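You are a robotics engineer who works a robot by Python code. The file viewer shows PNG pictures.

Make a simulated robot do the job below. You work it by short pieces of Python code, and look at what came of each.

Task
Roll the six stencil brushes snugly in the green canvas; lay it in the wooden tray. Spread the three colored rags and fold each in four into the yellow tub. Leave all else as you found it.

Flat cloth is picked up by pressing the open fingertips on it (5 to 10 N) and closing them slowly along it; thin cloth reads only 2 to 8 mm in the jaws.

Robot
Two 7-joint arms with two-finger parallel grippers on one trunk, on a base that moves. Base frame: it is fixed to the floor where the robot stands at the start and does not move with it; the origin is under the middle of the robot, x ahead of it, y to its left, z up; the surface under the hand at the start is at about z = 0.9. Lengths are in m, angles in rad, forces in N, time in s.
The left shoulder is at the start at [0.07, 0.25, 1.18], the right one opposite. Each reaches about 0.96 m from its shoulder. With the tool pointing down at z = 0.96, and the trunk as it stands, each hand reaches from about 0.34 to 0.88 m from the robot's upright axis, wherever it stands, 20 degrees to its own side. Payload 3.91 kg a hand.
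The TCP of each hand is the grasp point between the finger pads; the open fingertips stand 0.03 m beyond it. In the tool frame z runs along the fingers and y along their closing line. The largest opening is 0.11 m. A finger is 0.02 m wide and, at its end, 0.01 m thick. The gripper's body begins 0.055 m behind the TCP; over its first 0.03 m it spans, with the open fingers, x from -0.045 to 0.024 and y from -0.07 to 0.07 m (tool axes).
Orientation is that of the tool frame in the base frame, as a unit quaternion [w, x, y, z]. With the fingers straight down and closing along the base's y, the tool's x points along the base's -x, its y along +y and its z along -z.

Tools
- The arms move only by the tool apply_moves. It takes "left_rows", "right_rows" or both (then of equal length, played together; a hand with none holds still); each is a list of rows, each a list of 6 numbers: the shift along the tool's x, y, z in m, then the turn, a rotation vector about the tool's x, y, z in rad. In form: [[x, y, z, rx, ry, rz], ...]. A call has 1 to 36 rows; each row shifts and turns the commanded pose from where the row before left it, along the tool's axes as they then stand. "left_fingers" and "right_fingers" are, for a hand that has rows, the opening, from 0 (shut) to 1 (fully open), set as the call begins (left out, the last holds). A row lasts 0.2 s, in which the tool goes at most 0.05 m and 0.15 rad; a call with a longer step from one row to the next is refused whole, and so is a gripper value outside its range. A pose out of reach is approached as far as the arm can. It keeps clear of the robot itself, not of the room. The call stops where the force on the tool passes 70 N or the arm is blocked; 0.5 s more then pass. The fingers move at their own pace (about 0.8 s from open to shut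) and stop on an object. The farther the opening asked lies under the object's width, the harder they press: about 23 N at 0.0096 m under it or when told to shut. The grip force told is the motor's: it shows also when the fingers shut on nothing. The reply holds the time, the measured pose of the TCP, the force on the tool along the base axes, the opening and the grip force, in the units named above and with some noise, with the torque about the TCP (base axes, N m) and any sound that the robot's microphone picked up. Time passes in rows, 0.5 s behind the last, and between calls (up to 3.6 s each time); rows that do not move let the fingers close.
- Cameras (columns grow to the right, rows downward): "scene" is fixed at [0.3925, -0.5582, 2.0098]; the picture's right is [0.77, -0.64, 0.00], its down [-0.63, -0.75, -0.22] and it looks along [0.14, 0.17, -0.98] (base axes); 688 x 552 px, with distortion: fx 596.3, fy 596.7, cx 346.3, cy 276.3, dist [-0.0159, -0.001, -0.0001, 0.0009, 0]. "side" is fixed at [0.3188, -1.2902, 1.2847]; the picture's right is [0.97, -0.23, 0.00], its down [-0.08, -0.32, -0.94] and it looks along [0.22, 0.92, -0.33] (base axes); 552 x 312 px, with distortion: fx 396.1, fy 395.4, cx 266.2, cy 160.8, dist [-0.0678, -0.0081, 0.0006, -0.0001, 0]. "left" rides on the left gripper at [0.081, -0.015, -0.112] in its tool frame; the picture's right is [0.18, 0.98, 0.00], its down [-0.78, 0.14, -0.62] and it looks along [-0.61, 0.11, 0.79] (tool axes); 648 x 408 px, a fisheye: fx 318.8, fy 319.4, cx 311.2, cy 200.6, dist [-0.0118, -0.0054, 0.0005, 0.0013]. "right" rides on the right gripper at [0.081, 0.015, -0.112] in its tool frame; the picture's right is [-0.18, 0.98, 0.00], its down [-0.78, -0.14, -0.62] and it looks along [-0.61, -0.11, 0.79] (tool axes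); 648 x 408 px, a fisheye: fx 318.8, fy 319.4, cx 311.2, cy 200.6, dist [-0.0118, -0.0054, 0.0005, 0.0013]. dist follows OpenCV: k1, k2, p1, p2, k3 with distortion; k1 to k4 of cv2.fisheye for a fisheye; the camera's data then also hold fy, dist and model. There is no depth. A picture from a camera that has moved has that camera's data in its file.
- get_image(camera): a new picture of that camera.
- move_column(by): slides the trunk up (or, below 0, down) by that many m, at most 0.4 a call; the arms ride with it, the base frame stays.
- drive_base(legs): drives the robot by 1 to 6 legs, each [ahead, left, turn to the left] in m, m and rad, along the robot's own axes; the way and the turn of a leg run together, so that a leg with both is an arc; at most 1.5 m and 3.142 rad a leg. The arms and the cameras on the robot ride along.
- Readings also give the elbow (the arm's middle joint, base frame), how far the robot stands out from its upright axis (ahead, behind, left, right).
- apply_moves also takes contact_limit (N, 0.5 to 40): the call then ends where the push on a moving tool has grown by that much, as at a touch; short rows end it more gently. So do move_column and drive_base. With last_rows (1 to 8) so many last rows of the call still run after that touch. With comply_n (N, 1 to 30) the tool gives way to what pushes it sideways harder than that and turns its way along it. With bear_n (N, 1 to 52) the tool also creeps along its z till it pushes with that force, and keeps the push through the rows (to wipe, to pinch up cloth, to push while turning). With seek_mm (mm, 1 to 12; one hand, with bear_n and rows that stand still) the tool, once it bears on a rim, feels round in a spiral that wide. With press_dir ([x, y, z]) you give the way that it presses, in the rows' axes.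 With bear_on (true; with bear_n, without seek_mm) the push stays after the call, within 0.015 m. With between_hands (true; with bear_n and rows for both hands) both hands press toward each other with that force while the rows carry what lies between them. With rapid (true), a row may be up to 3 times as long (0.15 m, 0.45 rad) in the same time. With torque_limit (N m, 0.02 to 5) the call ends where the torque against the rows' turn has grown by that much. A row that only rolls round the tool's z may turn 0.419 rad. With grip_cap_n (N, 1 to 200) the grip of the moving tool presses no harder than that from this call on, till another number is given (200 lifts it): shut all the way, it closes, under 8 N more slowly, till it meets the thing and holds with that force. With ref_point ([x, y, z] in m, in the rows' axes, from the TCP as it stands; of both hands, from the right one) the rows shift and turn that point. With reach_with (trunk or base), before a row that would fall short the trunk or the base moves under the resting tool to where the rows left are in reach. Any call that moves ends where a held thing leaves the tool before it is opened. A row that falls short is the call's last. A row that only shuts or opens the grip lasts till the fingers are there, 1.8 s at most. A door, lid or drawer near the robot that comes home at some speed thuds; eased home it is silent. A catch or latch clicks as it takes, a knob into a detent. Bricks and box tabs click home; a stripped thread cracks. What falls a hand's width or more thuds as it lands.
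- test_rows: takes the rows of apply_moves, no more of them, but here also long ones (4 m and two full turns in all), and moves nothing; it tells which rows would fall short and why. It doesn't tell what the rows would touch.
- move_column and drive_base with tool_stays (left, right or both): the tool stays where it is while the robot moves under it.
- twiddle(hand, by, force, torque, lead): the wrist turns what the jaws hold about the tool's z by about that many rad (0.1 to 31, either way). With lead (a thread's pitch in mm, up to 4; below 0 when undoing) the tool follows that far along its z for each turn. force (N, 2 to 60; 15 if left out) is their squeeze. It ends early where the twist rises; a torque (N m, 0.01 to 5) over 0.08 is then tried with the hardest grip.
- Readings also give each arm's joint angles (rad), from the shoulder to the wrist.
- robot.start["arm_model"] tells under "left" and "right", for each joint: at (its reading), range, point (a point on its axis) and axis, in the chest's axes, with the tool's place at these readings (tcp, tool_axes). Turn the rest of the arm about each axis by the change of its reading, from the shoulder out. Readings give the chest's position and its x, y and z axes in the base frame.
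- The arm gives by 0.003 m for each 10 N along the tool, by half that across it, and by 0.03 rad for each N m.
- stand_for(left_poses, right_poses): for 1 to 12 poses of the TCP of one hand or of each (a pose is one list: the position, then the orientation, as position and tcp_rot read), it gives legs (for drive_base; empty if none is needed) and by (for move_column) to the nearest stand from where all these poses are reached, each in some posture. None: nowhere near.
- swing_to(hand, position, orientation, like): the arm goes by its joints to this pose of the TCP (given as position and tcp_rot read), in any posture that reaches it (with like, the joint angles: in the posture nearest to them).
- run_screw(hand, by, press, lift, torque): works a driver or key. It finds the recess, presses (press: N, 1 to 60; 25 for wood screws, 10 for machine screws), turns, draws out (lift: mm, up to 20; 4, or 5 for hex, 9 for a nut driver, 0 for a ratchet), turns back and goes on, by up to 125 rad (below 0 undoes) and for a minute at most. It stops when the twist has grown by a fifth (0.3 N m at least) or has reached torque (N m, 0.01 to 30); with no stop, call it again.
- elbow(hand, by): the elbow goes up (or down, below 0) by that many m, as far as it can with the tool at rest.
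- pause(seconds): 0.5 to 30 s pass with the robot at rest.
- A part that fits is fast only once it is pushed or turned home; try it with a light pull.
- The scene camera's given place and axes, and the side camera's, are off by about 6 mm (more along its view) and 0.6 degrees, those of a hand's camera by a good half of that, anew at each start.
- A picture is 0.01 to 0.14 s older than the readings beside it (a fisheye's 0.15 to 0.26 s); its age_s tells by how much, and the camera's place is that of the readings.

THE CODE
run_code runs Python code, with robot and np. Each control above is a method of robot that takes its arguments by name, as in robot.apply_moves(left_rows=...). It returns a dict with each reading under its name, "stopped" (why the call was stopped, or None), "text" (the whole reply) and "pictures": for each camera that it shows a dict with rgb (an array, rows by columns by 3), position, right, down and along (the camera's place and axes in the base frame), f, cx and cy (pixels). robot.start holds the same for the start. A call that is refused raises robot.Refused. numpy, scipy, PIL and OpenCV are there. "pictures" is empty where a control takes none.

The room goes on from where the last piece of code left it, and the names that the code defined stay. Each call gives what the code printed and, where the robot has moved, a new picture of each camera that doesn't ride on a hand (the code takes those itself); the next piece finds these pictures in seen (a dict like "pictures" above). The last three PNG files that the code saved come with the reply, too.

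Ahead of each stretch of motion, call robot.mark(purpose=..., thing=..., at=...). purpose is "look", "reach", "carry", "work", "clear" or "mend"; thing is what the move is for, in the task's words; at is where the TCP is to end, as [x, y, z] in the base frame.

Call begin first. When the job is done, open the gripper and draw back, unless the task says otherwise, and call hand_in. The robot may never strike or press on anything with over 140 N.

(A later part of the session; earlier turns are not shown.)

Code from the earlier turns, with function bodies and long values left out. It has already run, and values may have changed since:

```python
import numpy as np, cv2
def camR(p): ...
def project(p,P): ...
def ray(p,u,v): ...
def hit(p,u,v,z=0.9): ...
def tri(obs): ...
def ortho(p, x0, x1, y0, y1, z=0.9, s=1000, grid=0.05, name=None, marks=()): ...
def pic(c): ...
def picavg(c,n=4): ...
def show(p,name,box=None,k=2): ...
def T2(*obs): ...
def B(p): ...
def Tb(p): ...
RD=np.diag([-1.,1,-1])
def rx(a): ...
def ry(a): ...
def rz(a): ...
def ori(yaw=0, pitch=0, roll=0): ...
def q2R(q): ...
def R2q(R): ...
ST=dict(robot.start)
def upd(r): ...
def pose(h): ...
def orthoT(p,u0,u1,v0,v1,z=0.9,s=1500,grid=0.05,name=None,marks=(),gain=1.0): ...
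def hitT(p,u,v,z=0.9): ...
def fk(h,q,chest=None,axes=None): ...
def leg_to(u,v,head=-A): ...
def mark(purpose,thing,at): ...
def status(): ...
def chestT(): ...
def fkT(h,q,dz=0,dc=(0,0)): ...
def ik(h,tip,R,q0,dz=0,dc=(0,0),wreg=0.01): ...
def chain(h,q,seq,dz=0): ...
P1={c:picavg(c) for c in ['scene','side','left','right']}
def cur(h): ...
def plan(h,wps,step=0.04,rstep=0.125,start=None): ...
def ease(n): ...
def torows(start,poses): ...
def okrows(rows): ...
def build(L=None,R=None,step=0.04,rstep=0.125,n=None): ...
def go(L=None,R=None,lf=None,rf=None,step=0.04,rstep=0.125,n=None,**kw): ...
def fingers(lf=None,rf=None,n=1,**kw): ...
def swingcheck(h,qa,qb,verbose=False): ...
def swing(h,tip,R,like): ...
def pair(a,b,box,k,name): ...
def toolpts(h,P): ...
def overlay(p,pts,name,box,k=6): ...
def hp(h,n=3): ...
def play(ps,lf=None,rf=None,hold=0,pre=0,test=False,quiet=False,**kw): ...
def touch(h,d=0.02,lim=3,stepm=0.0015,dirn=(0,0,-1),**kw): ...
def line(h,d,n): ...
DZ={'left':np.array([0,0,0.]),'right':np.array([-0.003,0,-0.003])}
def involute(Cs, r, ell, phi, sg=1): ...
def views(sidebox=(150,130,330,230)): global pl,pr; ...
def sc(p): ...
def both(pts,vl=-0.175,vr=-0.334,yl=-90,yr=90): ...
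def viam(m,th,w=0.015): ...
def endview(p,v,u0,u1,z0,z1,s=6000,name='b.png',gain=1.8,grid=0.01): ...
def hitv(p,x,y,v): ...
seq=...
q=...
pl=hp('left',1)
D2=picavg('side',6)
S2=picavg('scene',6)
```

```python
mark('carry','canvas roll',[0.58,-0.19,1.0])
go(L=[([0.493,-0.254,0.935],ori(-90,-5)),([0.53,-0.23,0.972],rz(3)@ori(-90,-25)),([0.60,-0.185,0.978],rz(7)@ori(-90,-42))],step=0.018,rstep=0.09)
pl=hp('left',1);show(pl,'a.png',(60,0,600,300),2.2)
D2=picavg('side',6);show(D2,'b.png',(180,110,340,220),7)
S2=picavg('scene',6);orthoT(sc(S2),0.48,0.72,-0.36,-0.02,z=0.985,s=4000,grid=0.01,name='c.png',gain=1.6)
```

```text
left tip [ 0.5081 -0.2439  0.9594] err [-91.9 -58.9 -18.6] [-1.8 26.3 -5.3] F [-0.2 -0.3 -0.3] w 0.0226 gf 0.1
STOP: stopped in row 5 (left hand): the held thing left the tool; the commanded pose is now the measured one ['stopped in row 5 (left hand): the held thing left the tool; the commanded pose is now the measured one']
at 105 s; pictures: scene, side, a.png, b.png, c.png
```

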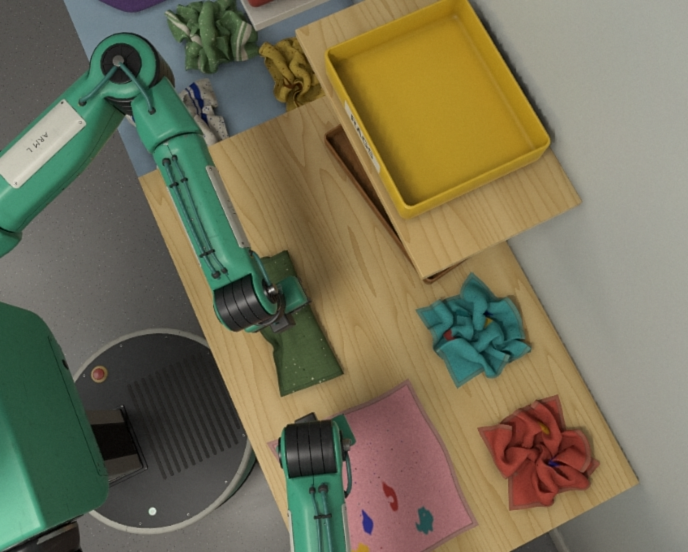

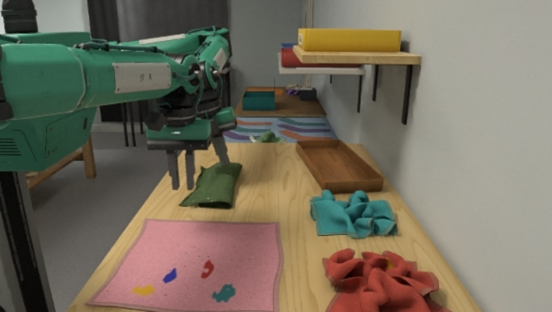

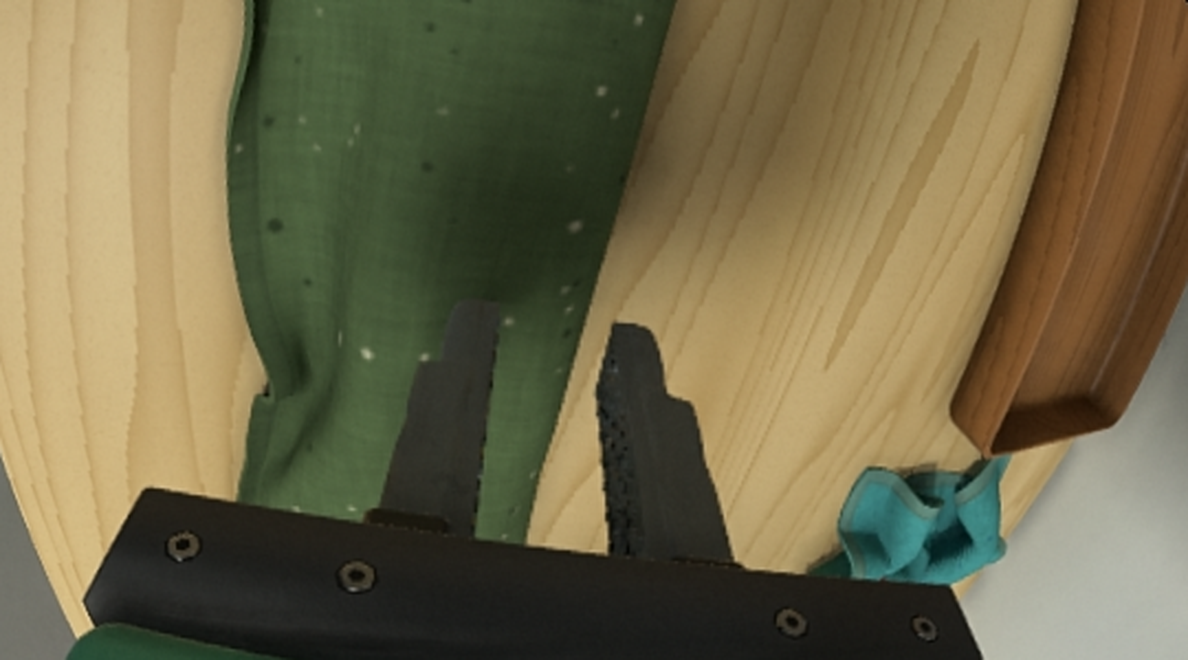

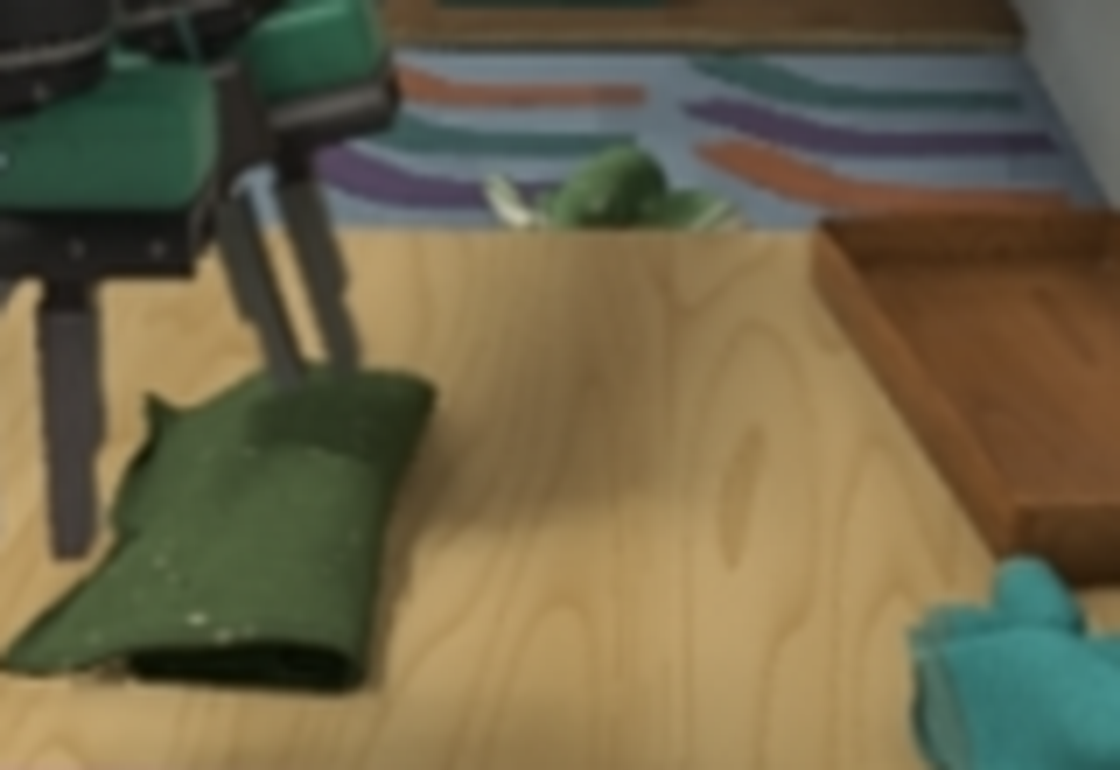

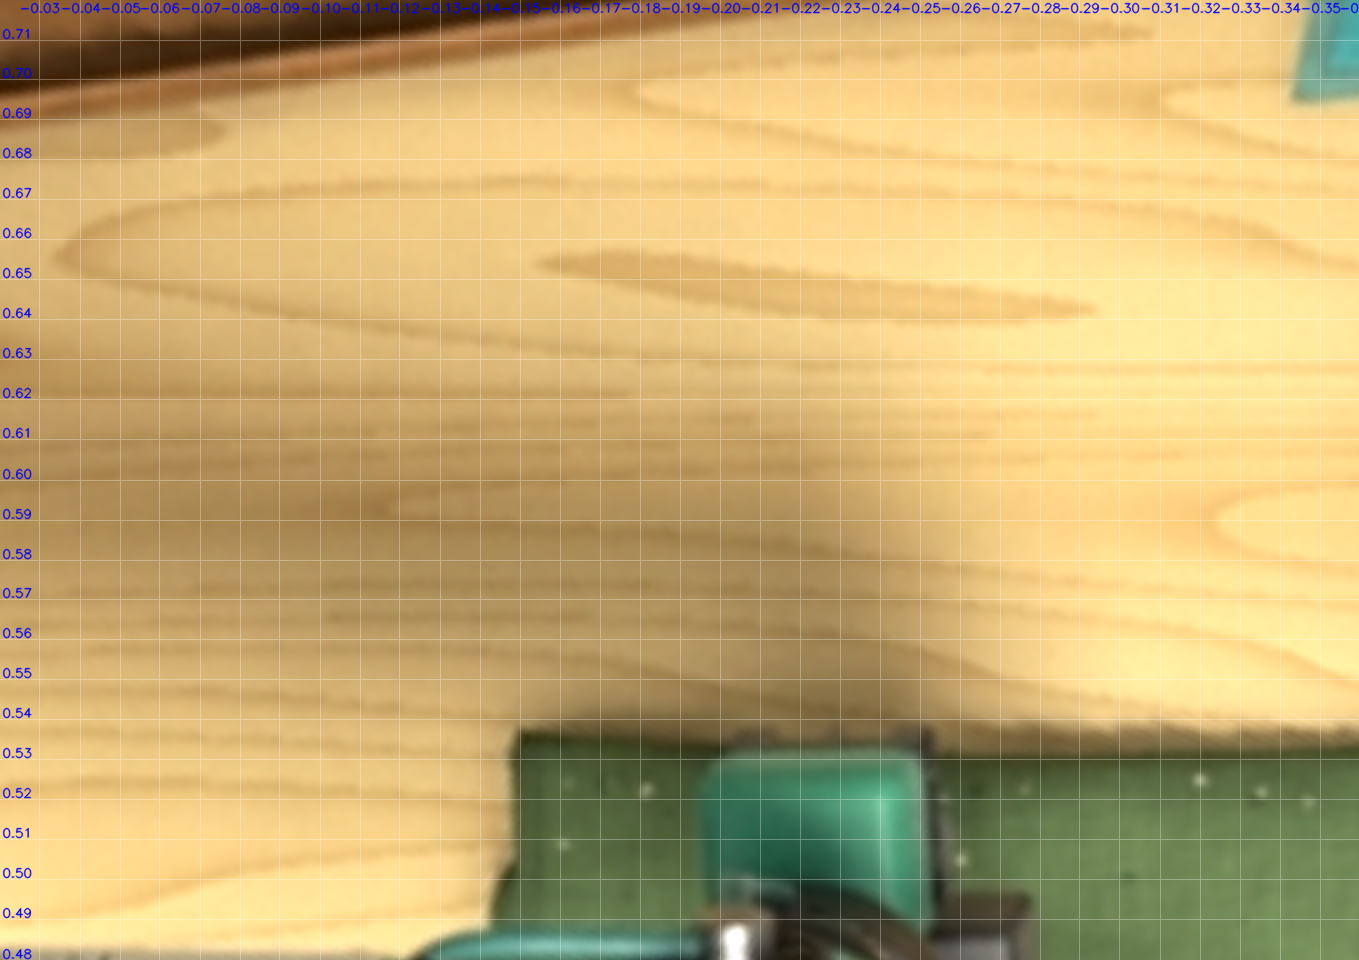

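```python
S2=picavg('scene',8);D2=picavg('side',8);pl=hp('left',2);pr=hp('right',4)
orthoT(sc(S2),0.38,0.58,-0.42,-0.08,z=0.912,s=4000,grid=0.01,name='a.png',gain=1.6)
endview(D2,-0.38,0.40,0.56,0.885,0.98,name='b.png',gain=2.2)
orthoT(pl,0.38,0.58,-0.38,-0.10,z=0.912,s=4000,grid=0.01,name='c.png',gain=1.6)
show(pr,'d.png',k=2)
```

```text
at 105 s; pictures: b.png, c.png, d.png
```

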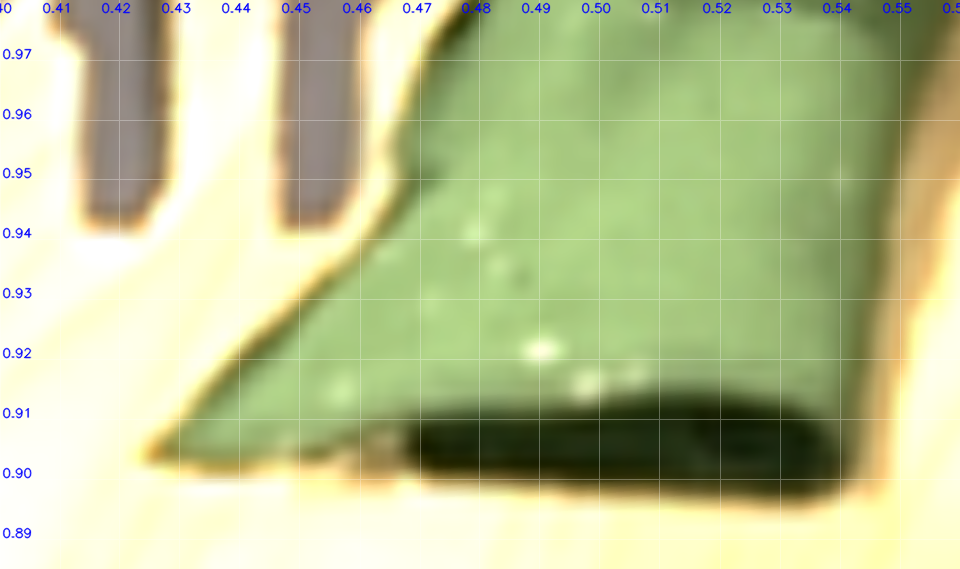

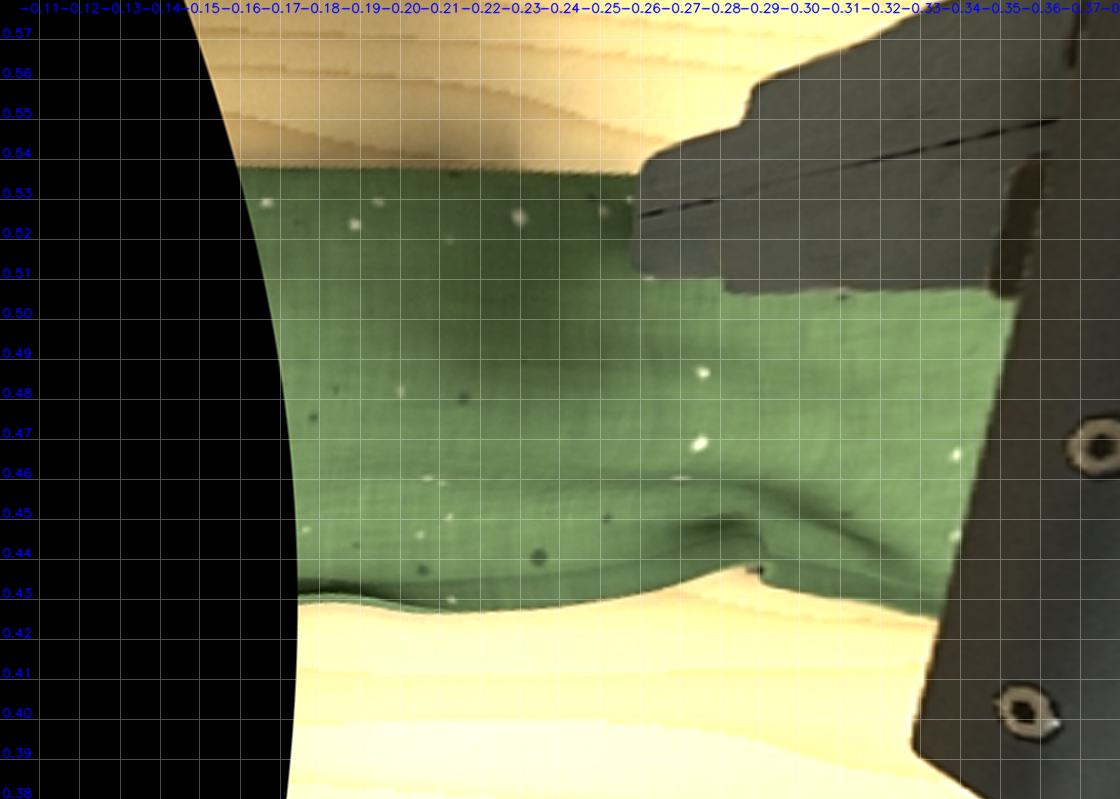

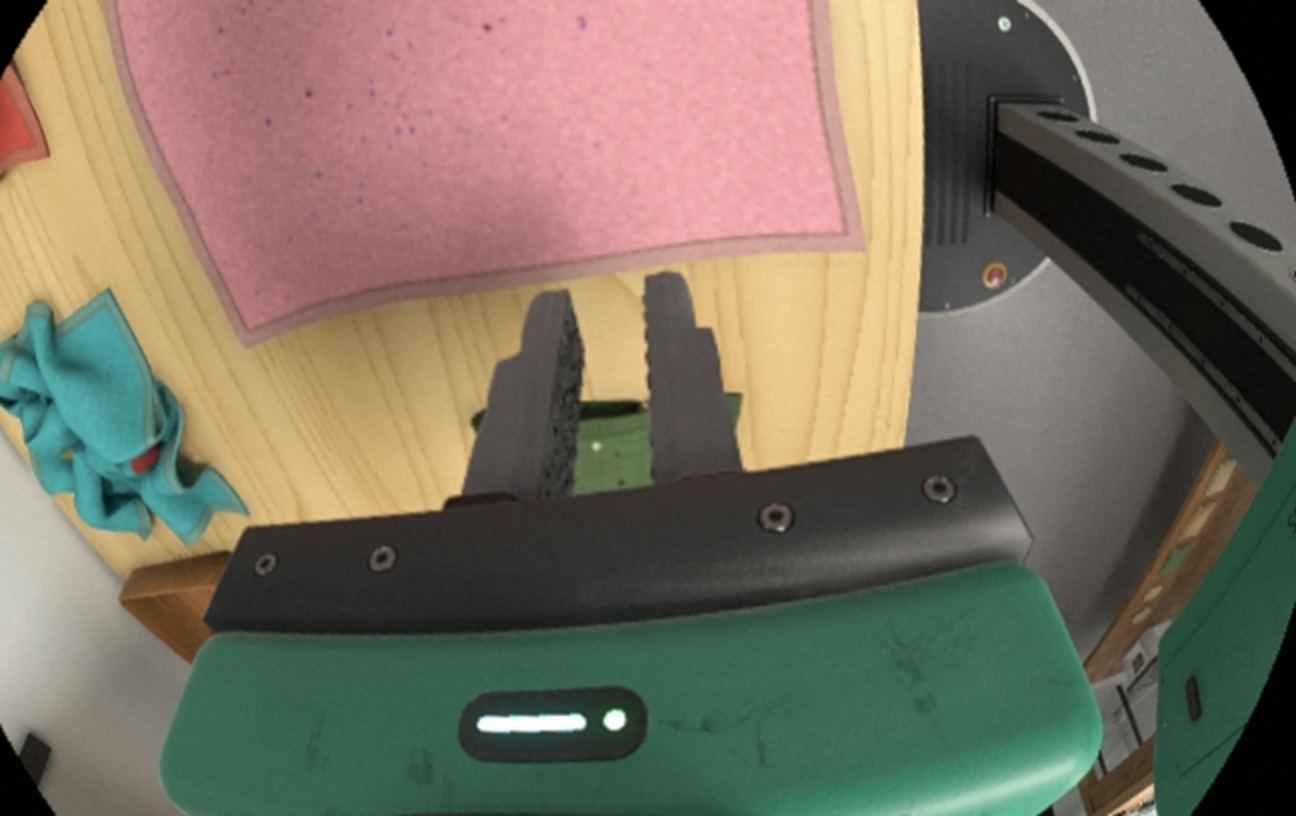

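View /workdir/runs/start0/a.png

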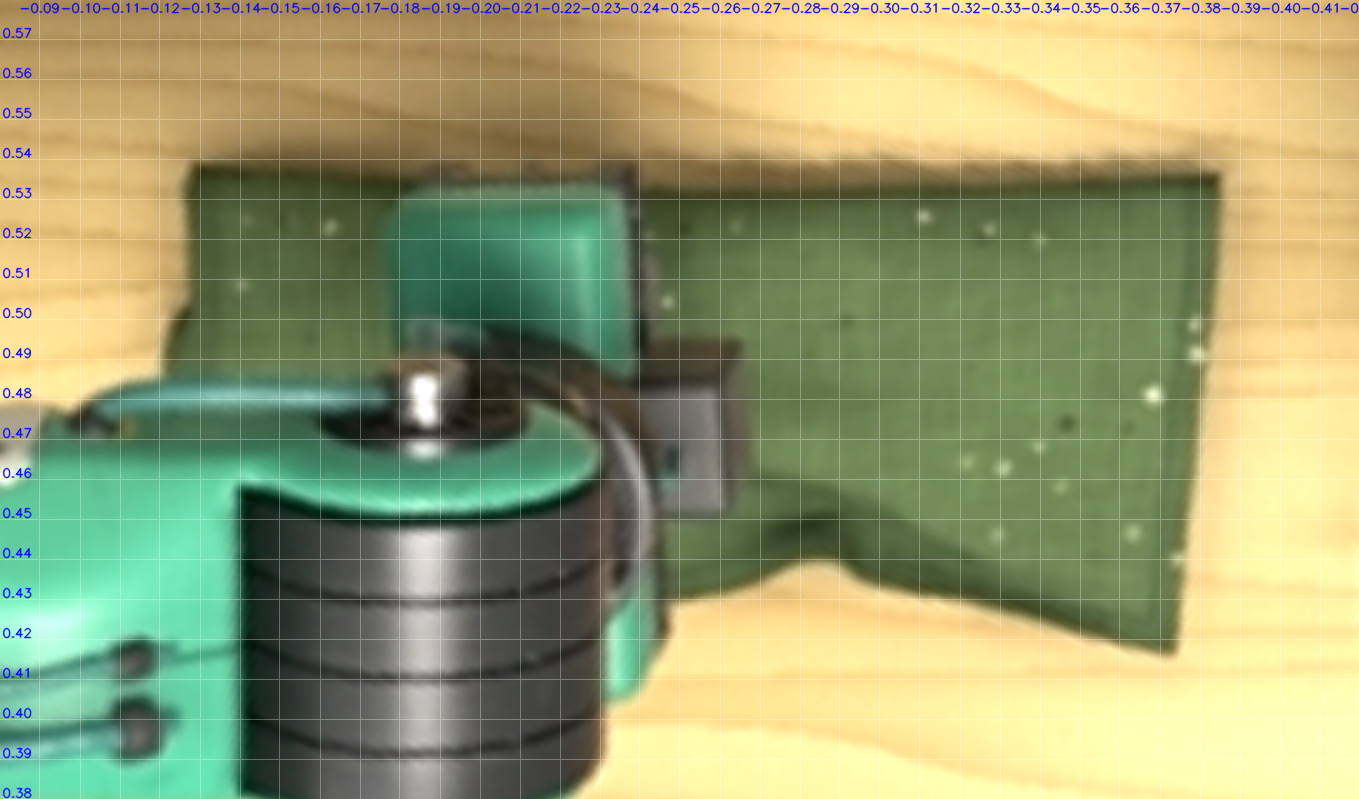

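```python
def oL(pt,side=6,yaw=0): return rz(yaw)@ry(pt)@rx(-side)@rz(-90)@RD
def oR(pt,side=6,yaw=0): return rz(yaw)@ry(pt)@rx(side)@rz(90)@RD
def two(c,pt,yaw=0,half=0.06,side=6):
    c=np.array(c,float);d=rz(yaw)@np.array([0,half,0])
    return (c+d,oL(pt,side,yaw)),(c-d+DZ['right'],oR(pt,side,yaw))
def go2(lst,**kw):
    ws=[two(*x) for x in lst]
    return go(L=[w[0] for w in ws],R=[w[1] for w in ws],**kw)
mark('mend','canvas roll',[0.5,-0.195,0.96])
a=two([0.499,-0.255,0.955],0);b=two([0.499,-0.255,0.932],0)
rows,ps=build([a[0],b[0]],[([0.48,-0.37,0.975],oR(0)),a[1],b[1]],step=0.03);r=play(ps,test=True)
if 'every row' in r['text']:
    play(ps,lf=0.092,rf=0.092,grip_cap_n=23)
    pl,pr=hp('left',2),hp('right',3)
    orthoT(pl,0.40,0.58,-0.30,-0.10,z=0.912,s=4000,grid=0.01,name='a.png',gain=1.6)
    orthoT(pr,0.40,0.58,-0.41,-0.21,z=0.909,s=4000,grid=0.01,name='b.png',gain=1.6)
```

```text
every row is in reach
left tip [ 0.4991 -0.1944  0.9316] err [ 0.1  0.6 -0.4] [-0.1  0.  -0.1] F [-0.1 -0.2  0.2] w 0.0925 gf 0.0
right tip [ 0.4964 -0.3147  0.9294] err [0.4 0.3 0.4] [-0.1  0.2 -0.1] F [-0.5 -0.   0.2] w 0.0915 gf 0.1
at 107 s; pictures: scene, side, a.png, b.png
```

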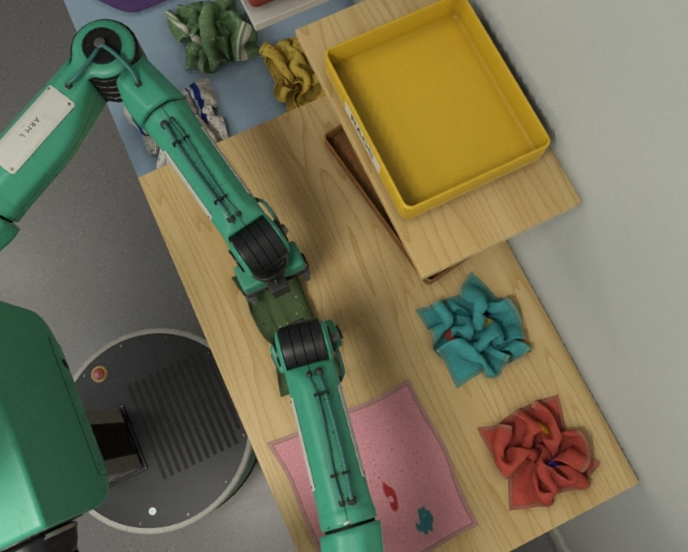

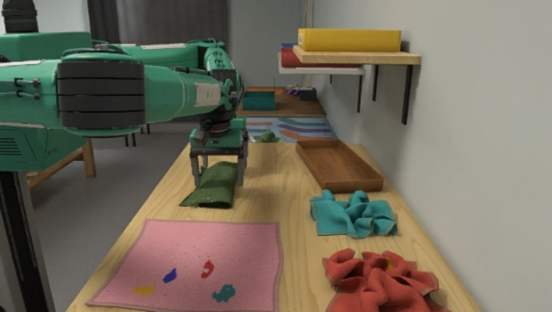

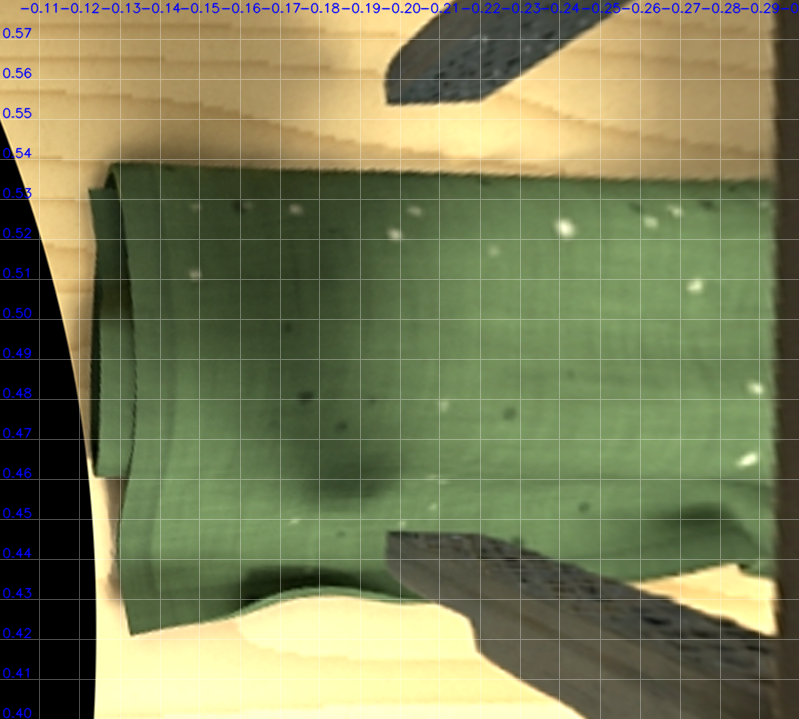

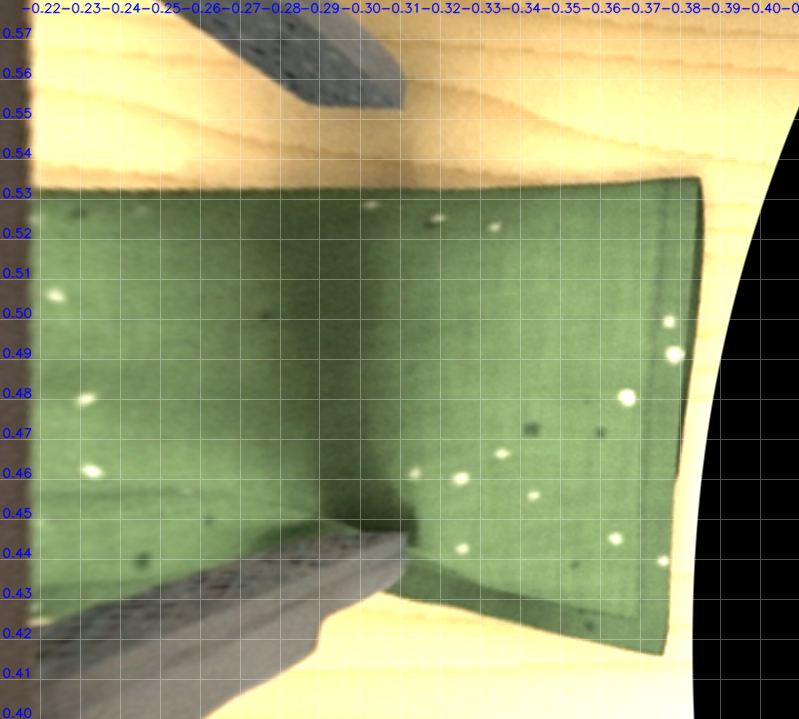

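```python
mark('mend','canvas roll',[0.499,-0.195,0.935])
go2([([0.499,-0.255,0.9052],0)],step=0.01)
fingers(lf=0,rf=0,n=7,grip_cap_n=23)
views()
```

```text
left tip [ 0.4989 -0.1944  0.9053] err [-0.1  0.6  0.1] [-0.1  0.  -0.1] F [-0.2 -0.6  0.1] w 0.0925 gf 0.1
right tip [ 0.4956 -0.3144  0.9022] err [-0.4  0.6 -0. ] [-0.1  0.2 -0.1] F [-0.1  0.1  1.3] w 0.0915 gf 0.2
left tip [ 0.4992 -0.1938  0.9078] err [0.3 0.6 2.5] [ 0.2 -0.   0.5] F [0.7 3.8 4.8] w 0.0453 gf 19.5
right tip [ 0.4945 -0.3154  0.9048] err [-1.1 -1.   2.6] [-0.2 -0.3  0.1] F [-3.3 -4.1  8.7] w 0.0482 gf 21.5
at 112 s; pictures: scene, side, a.png, b.png, c.png
```

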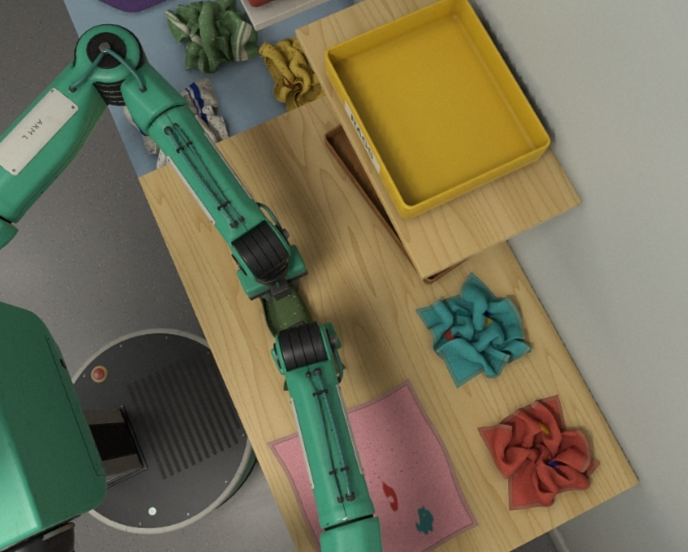

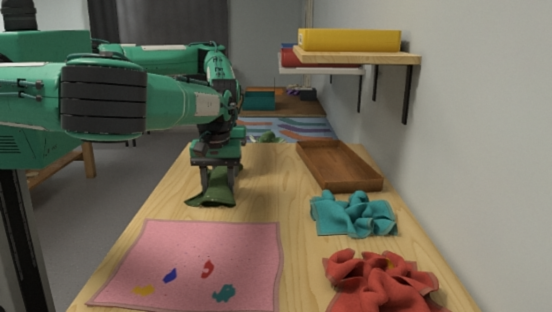

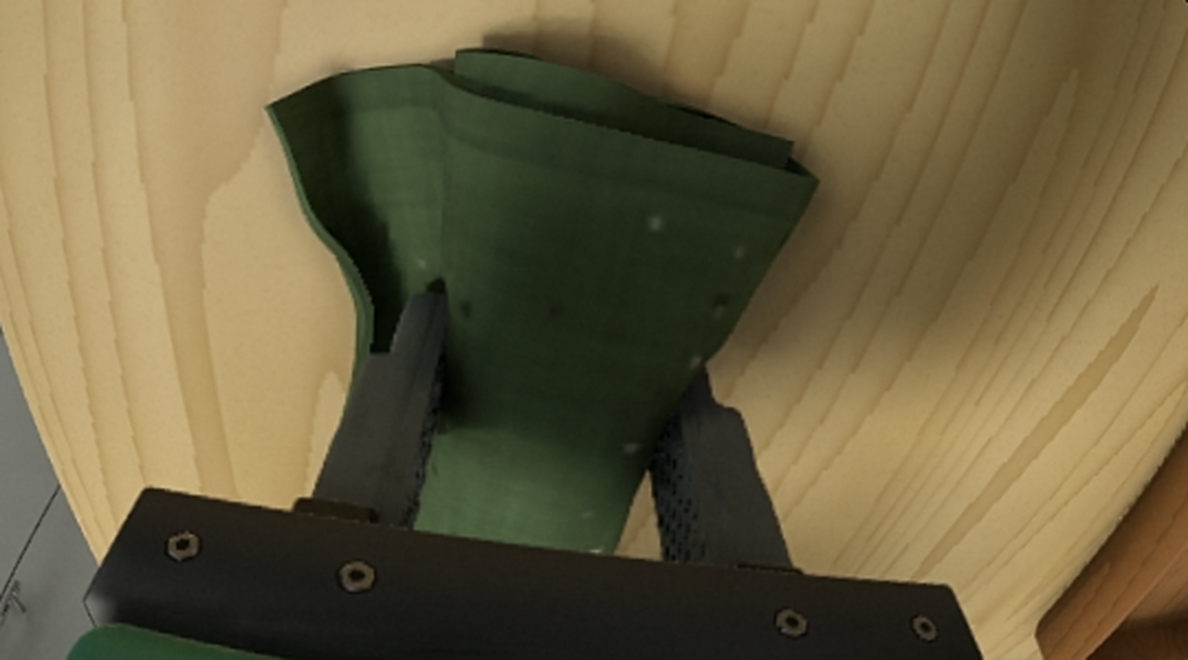

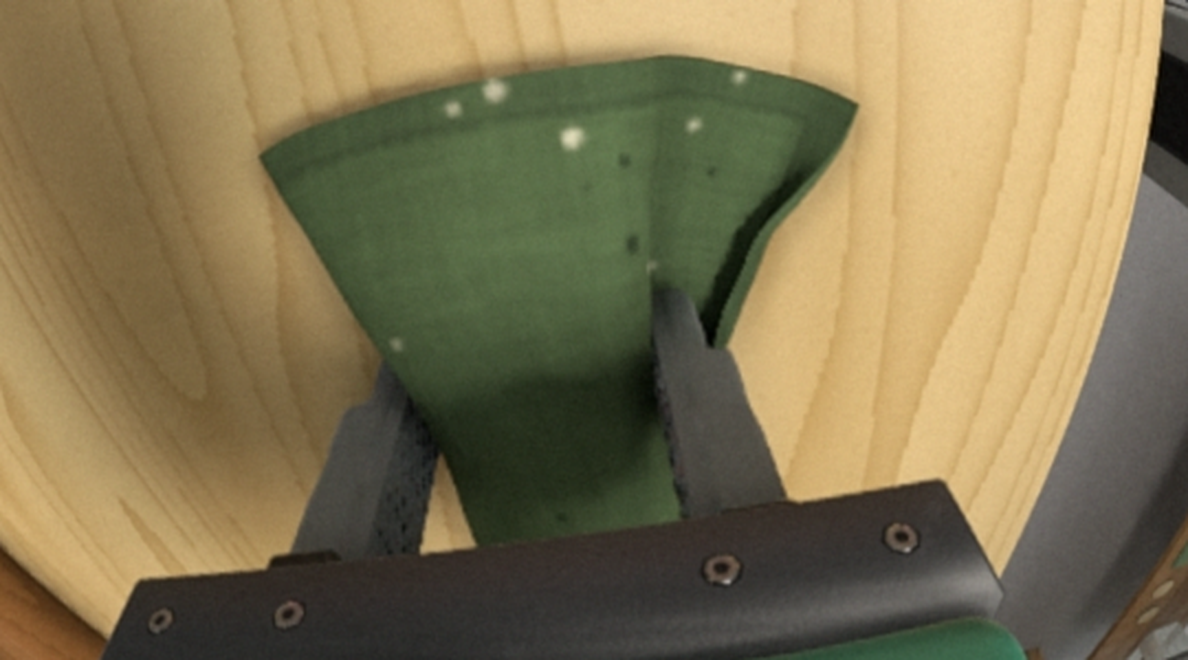

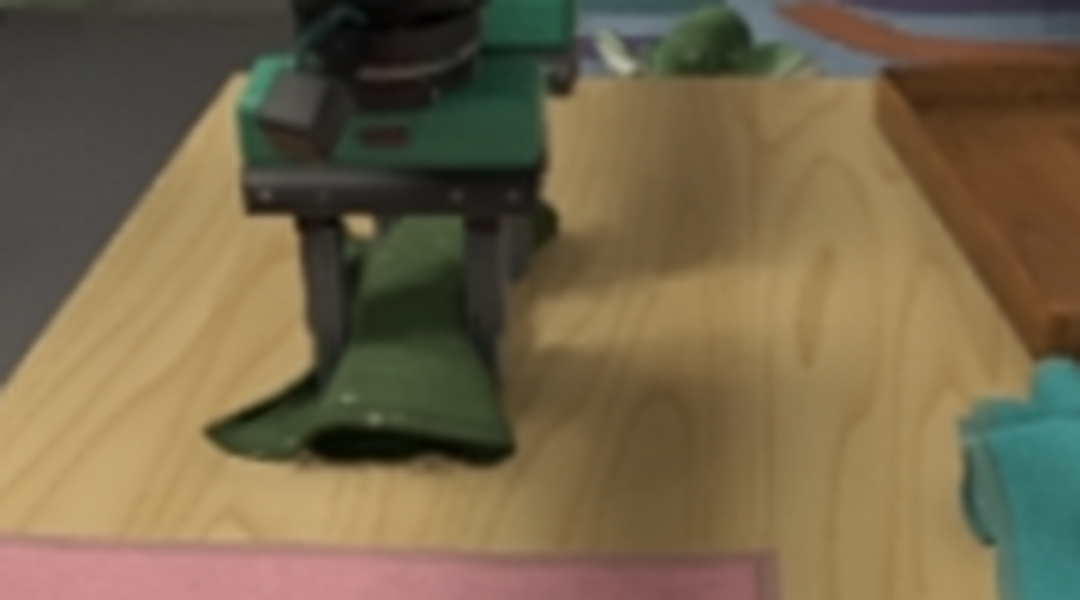

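```python
mark('work','canvas roll',[0.505,-0.195,0.95])
go2([([0.499,-0.255,0.914],5),([0.50,-0.255,0.922],14)],step=0.002,rstep=0.03,lf=0,rf=0,grip_cap_n=200)
views()
```

```text
left tip [ 0.5    -0.1956  0.9192] err [-0.  -0.6 -2.8] [-0.2 -0.1 -0.4] F [ 0.6  1.2 -1.9] w 0.0432 gf 20.8
right tip [ 0.4974 -0.3145  0.9162] err [ 0.4  0.5 -2.8] [ 0.3 -0.1  0.1] F [-3.9 -0.9  0.5] w 0.0451 gf 21.7
at 115 s; pictures: scene, side, a.png, b.png, c.png
```

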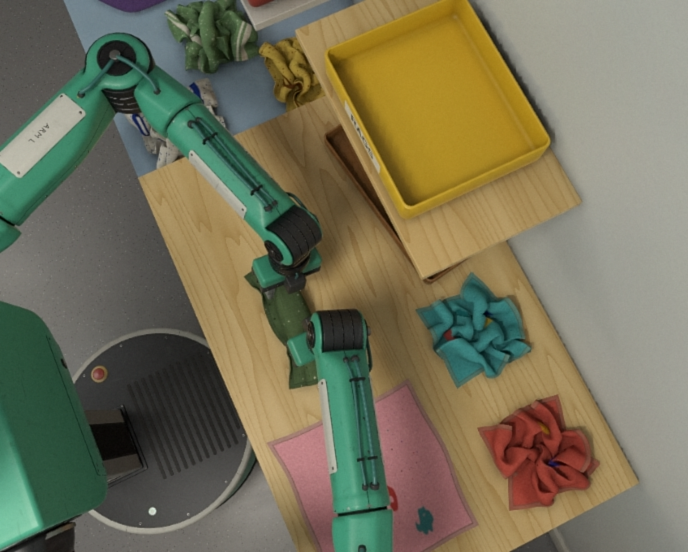

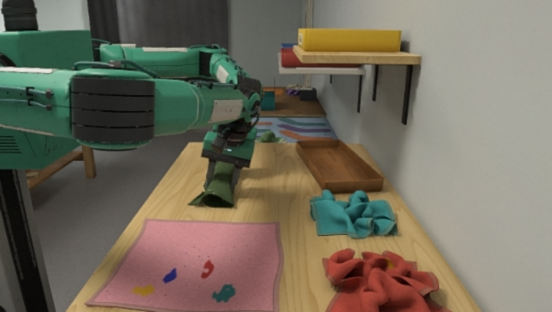

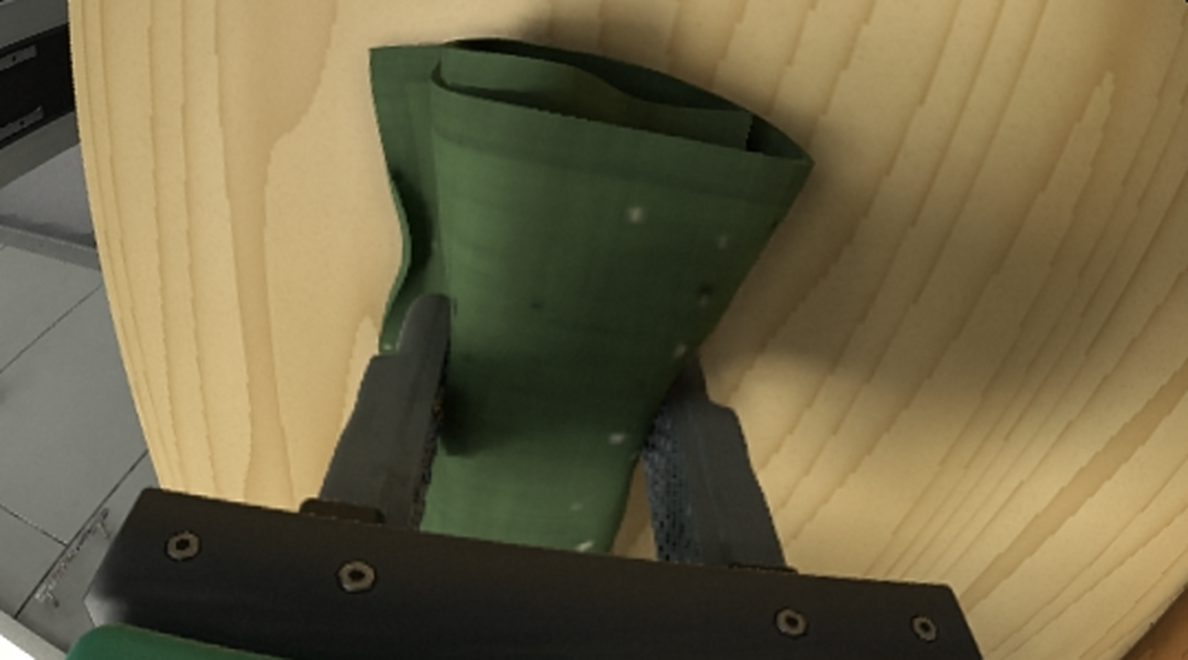

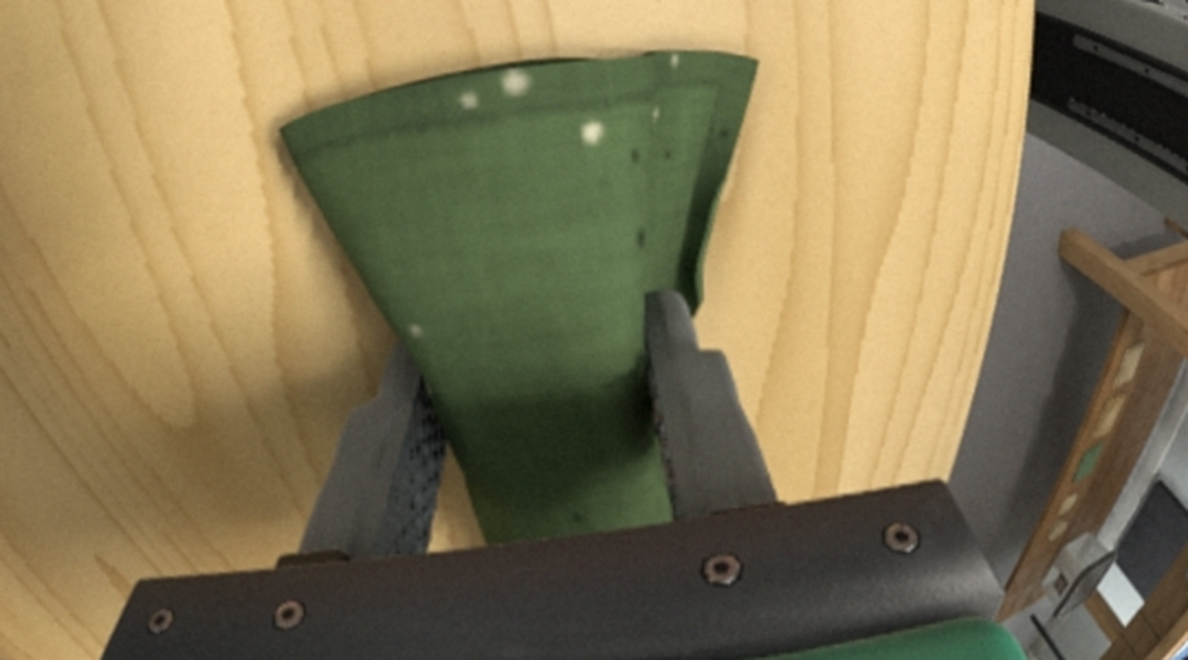

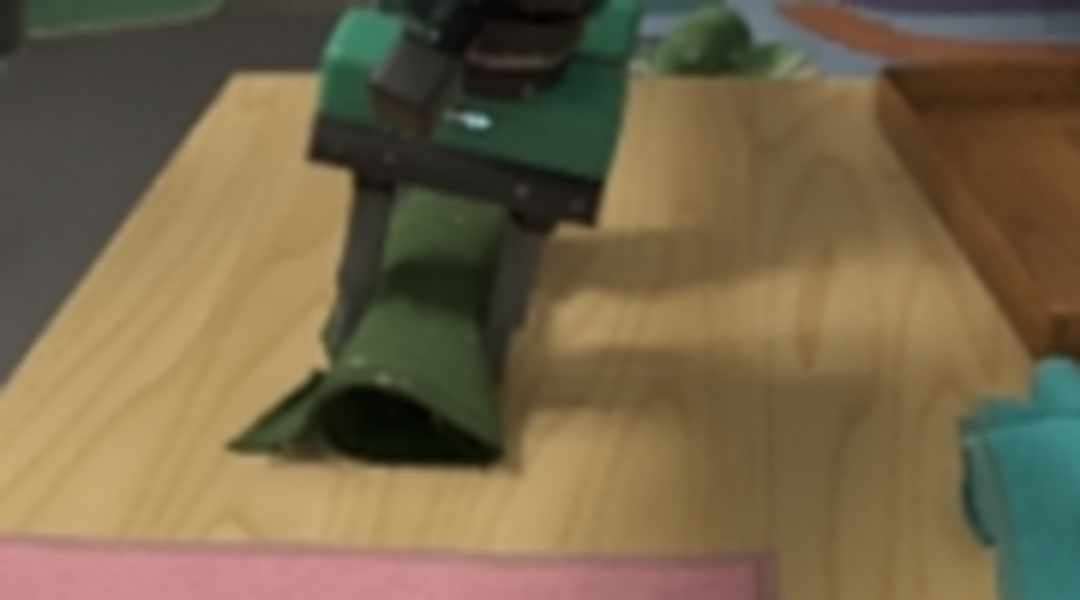

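```python
mark('work','canvas roll',[0.51,-0.195,0.963])
go2([([0.497,-0.255,0.937],28)],step=0.004,rstep=0.05)
views()
```

```text
left tip [ 0.4975 -0.196   0.9372] err [ 0.5 -1.   0.2] [ 0.2 -0.2  0.2] F [ 1.7 -0.4 -2.1] w 0.043 gf 21.6
right tip [ 0.4947 -0.3149  0.9342] err [0.7 0.1 0.2] [0.2 0.  0.1] F [-1.8  0.8  0.8] w 0.0451 gf 22.5
at 118 s; pictures: scene, side, a.png, b.png, c.png
```

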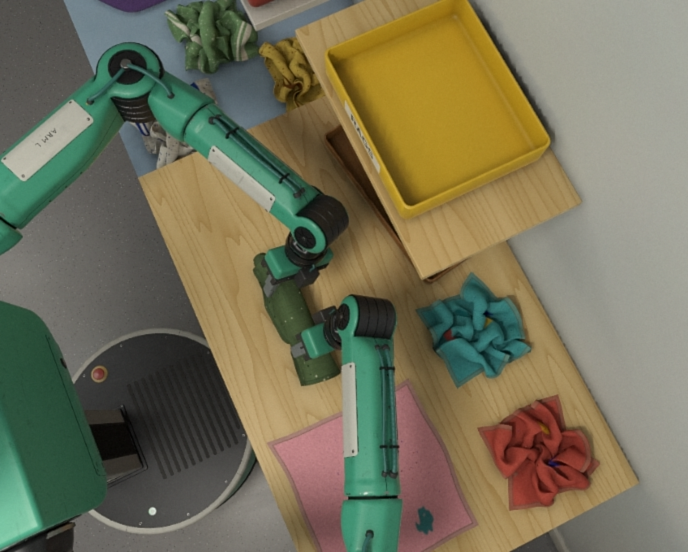

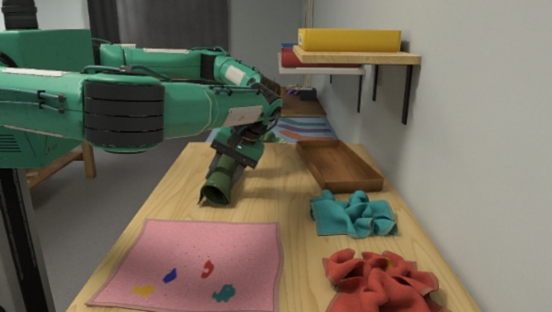

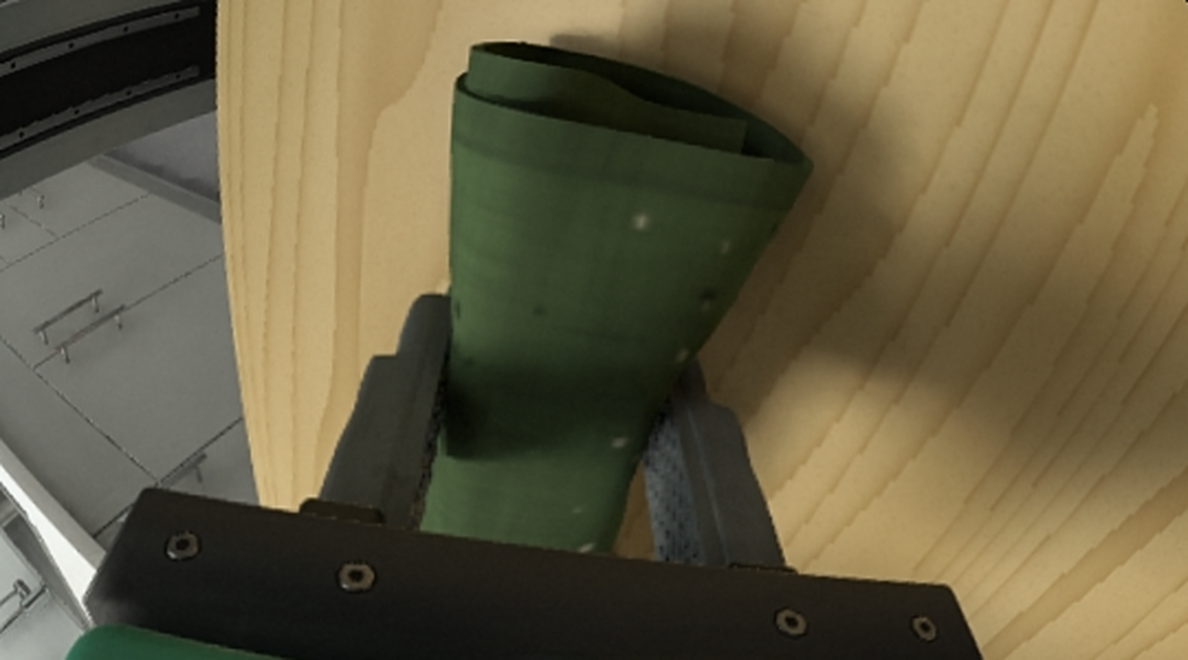

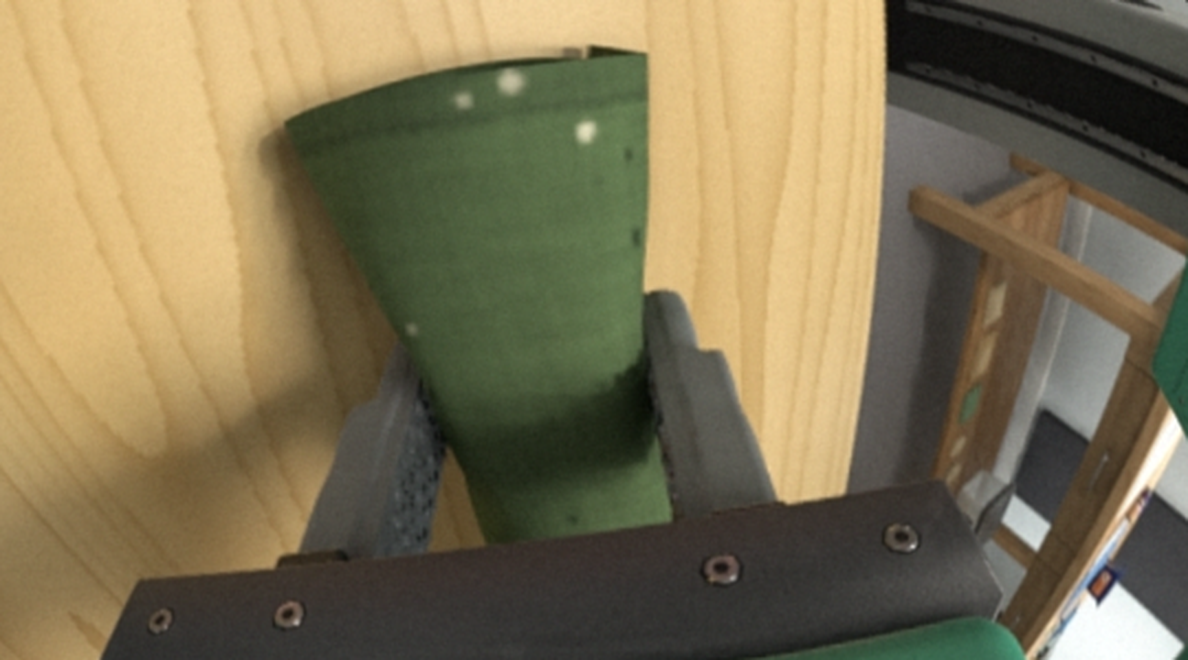

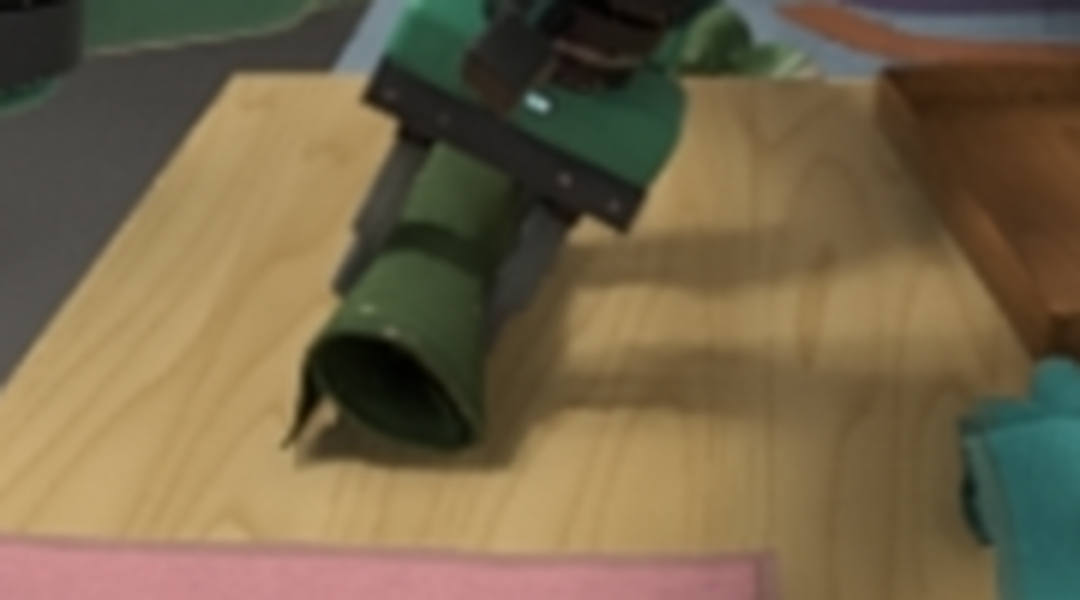

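```python
nT=rz(9)@np.array([1.,0,0]);CT=np.array([0.796,-0.122,0])
def tr(d,z): return CT+nT*d+[0,0,z]
lst=[([0.53,-0.237,0.962],0,2),([0.62,-0.18,0.977],-30,6),(tr(-0.07,0.977),-45,9),(tr(0.036,0.969),-45,9)]
fin=[(tr(0.026,0.953),-41,9),(tr(0.008,0.936),-31,9),(tr(-0.004,0.926),-22,9)]
ws=[two(*x) for x in lst+fin]
rows,ps=build([w[0] for w in ws],[w[1] for w in ws],step=0.025,rstep=0.1);print(len(ps['left']));r=play(ps,test=True)
if 'every row' in r['text']:
    mark('carry','canvas roll',tr(0.01,0.99))
    go2(lst,step=0.02,rstep=0.08)
    status()
    pl,pr=hp('left',1),hp('right',2)
    show(pl,'a.png',k=1.8);show(pr,'b.png',k=1.8)
    show(picavg('side'),'c.png',(240,30,420,210),6)
```

```text
24
every row is in reach
left tip [ 0.6036 -0.1249  0.976 ] err [-218.6  -67.8    7. ] [-2.3 18.3 -3.6] F [ 0.1 -0.2  0.3] w 0.0 gf 18.1
right tip [ 0.6151 -0.244   0.9732] err [-222.8  -68.4    7.2] [-2.4 17.7 -3.4] F [ 0.  -0.4 -0.4] w 0.0 gf 16.2
STOP: stopped in row 13 (left hand): the held thing left the tool; the commanded pose is now the measured one ['stopped in row 13 (left hand): the held thing left the tool; the commanded pose is now the measured one']
left tip [ 0.6036 -0.1249  0.976 ] z [ 0.45 -0.06 -0.89] y [0.89 0.08 0.45] F [ 0.1 -0.2  0.3] w 0.0 gf 18.1 elb [0.38 0.23 1.22] q [ 1.68  0.7  -1.73  1.99  1.16 -1.27 -0.12]
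right tip [ 0.6151 -0.244   0.9732] z [ 0.44  0.15 -0.89] y [-0.89 -0.09 -0.46] F [ 0.  -0.4 -0.4] w 0.0 gf 16.2 elb [ 0.44 -0.63  1.24] q [ 1.73  0.37 -1.8   1.81  1.21 -1.18 -0.14]
base [-0.008 -0.258] 0.0 chest z 1.1836 t 124.4 stopped stopped in row 13 (left hand): the held thing left the tool; the commanded pose is now the measured one
at 125 s; pictures: scene, side, a.png, b.png, c.png
```

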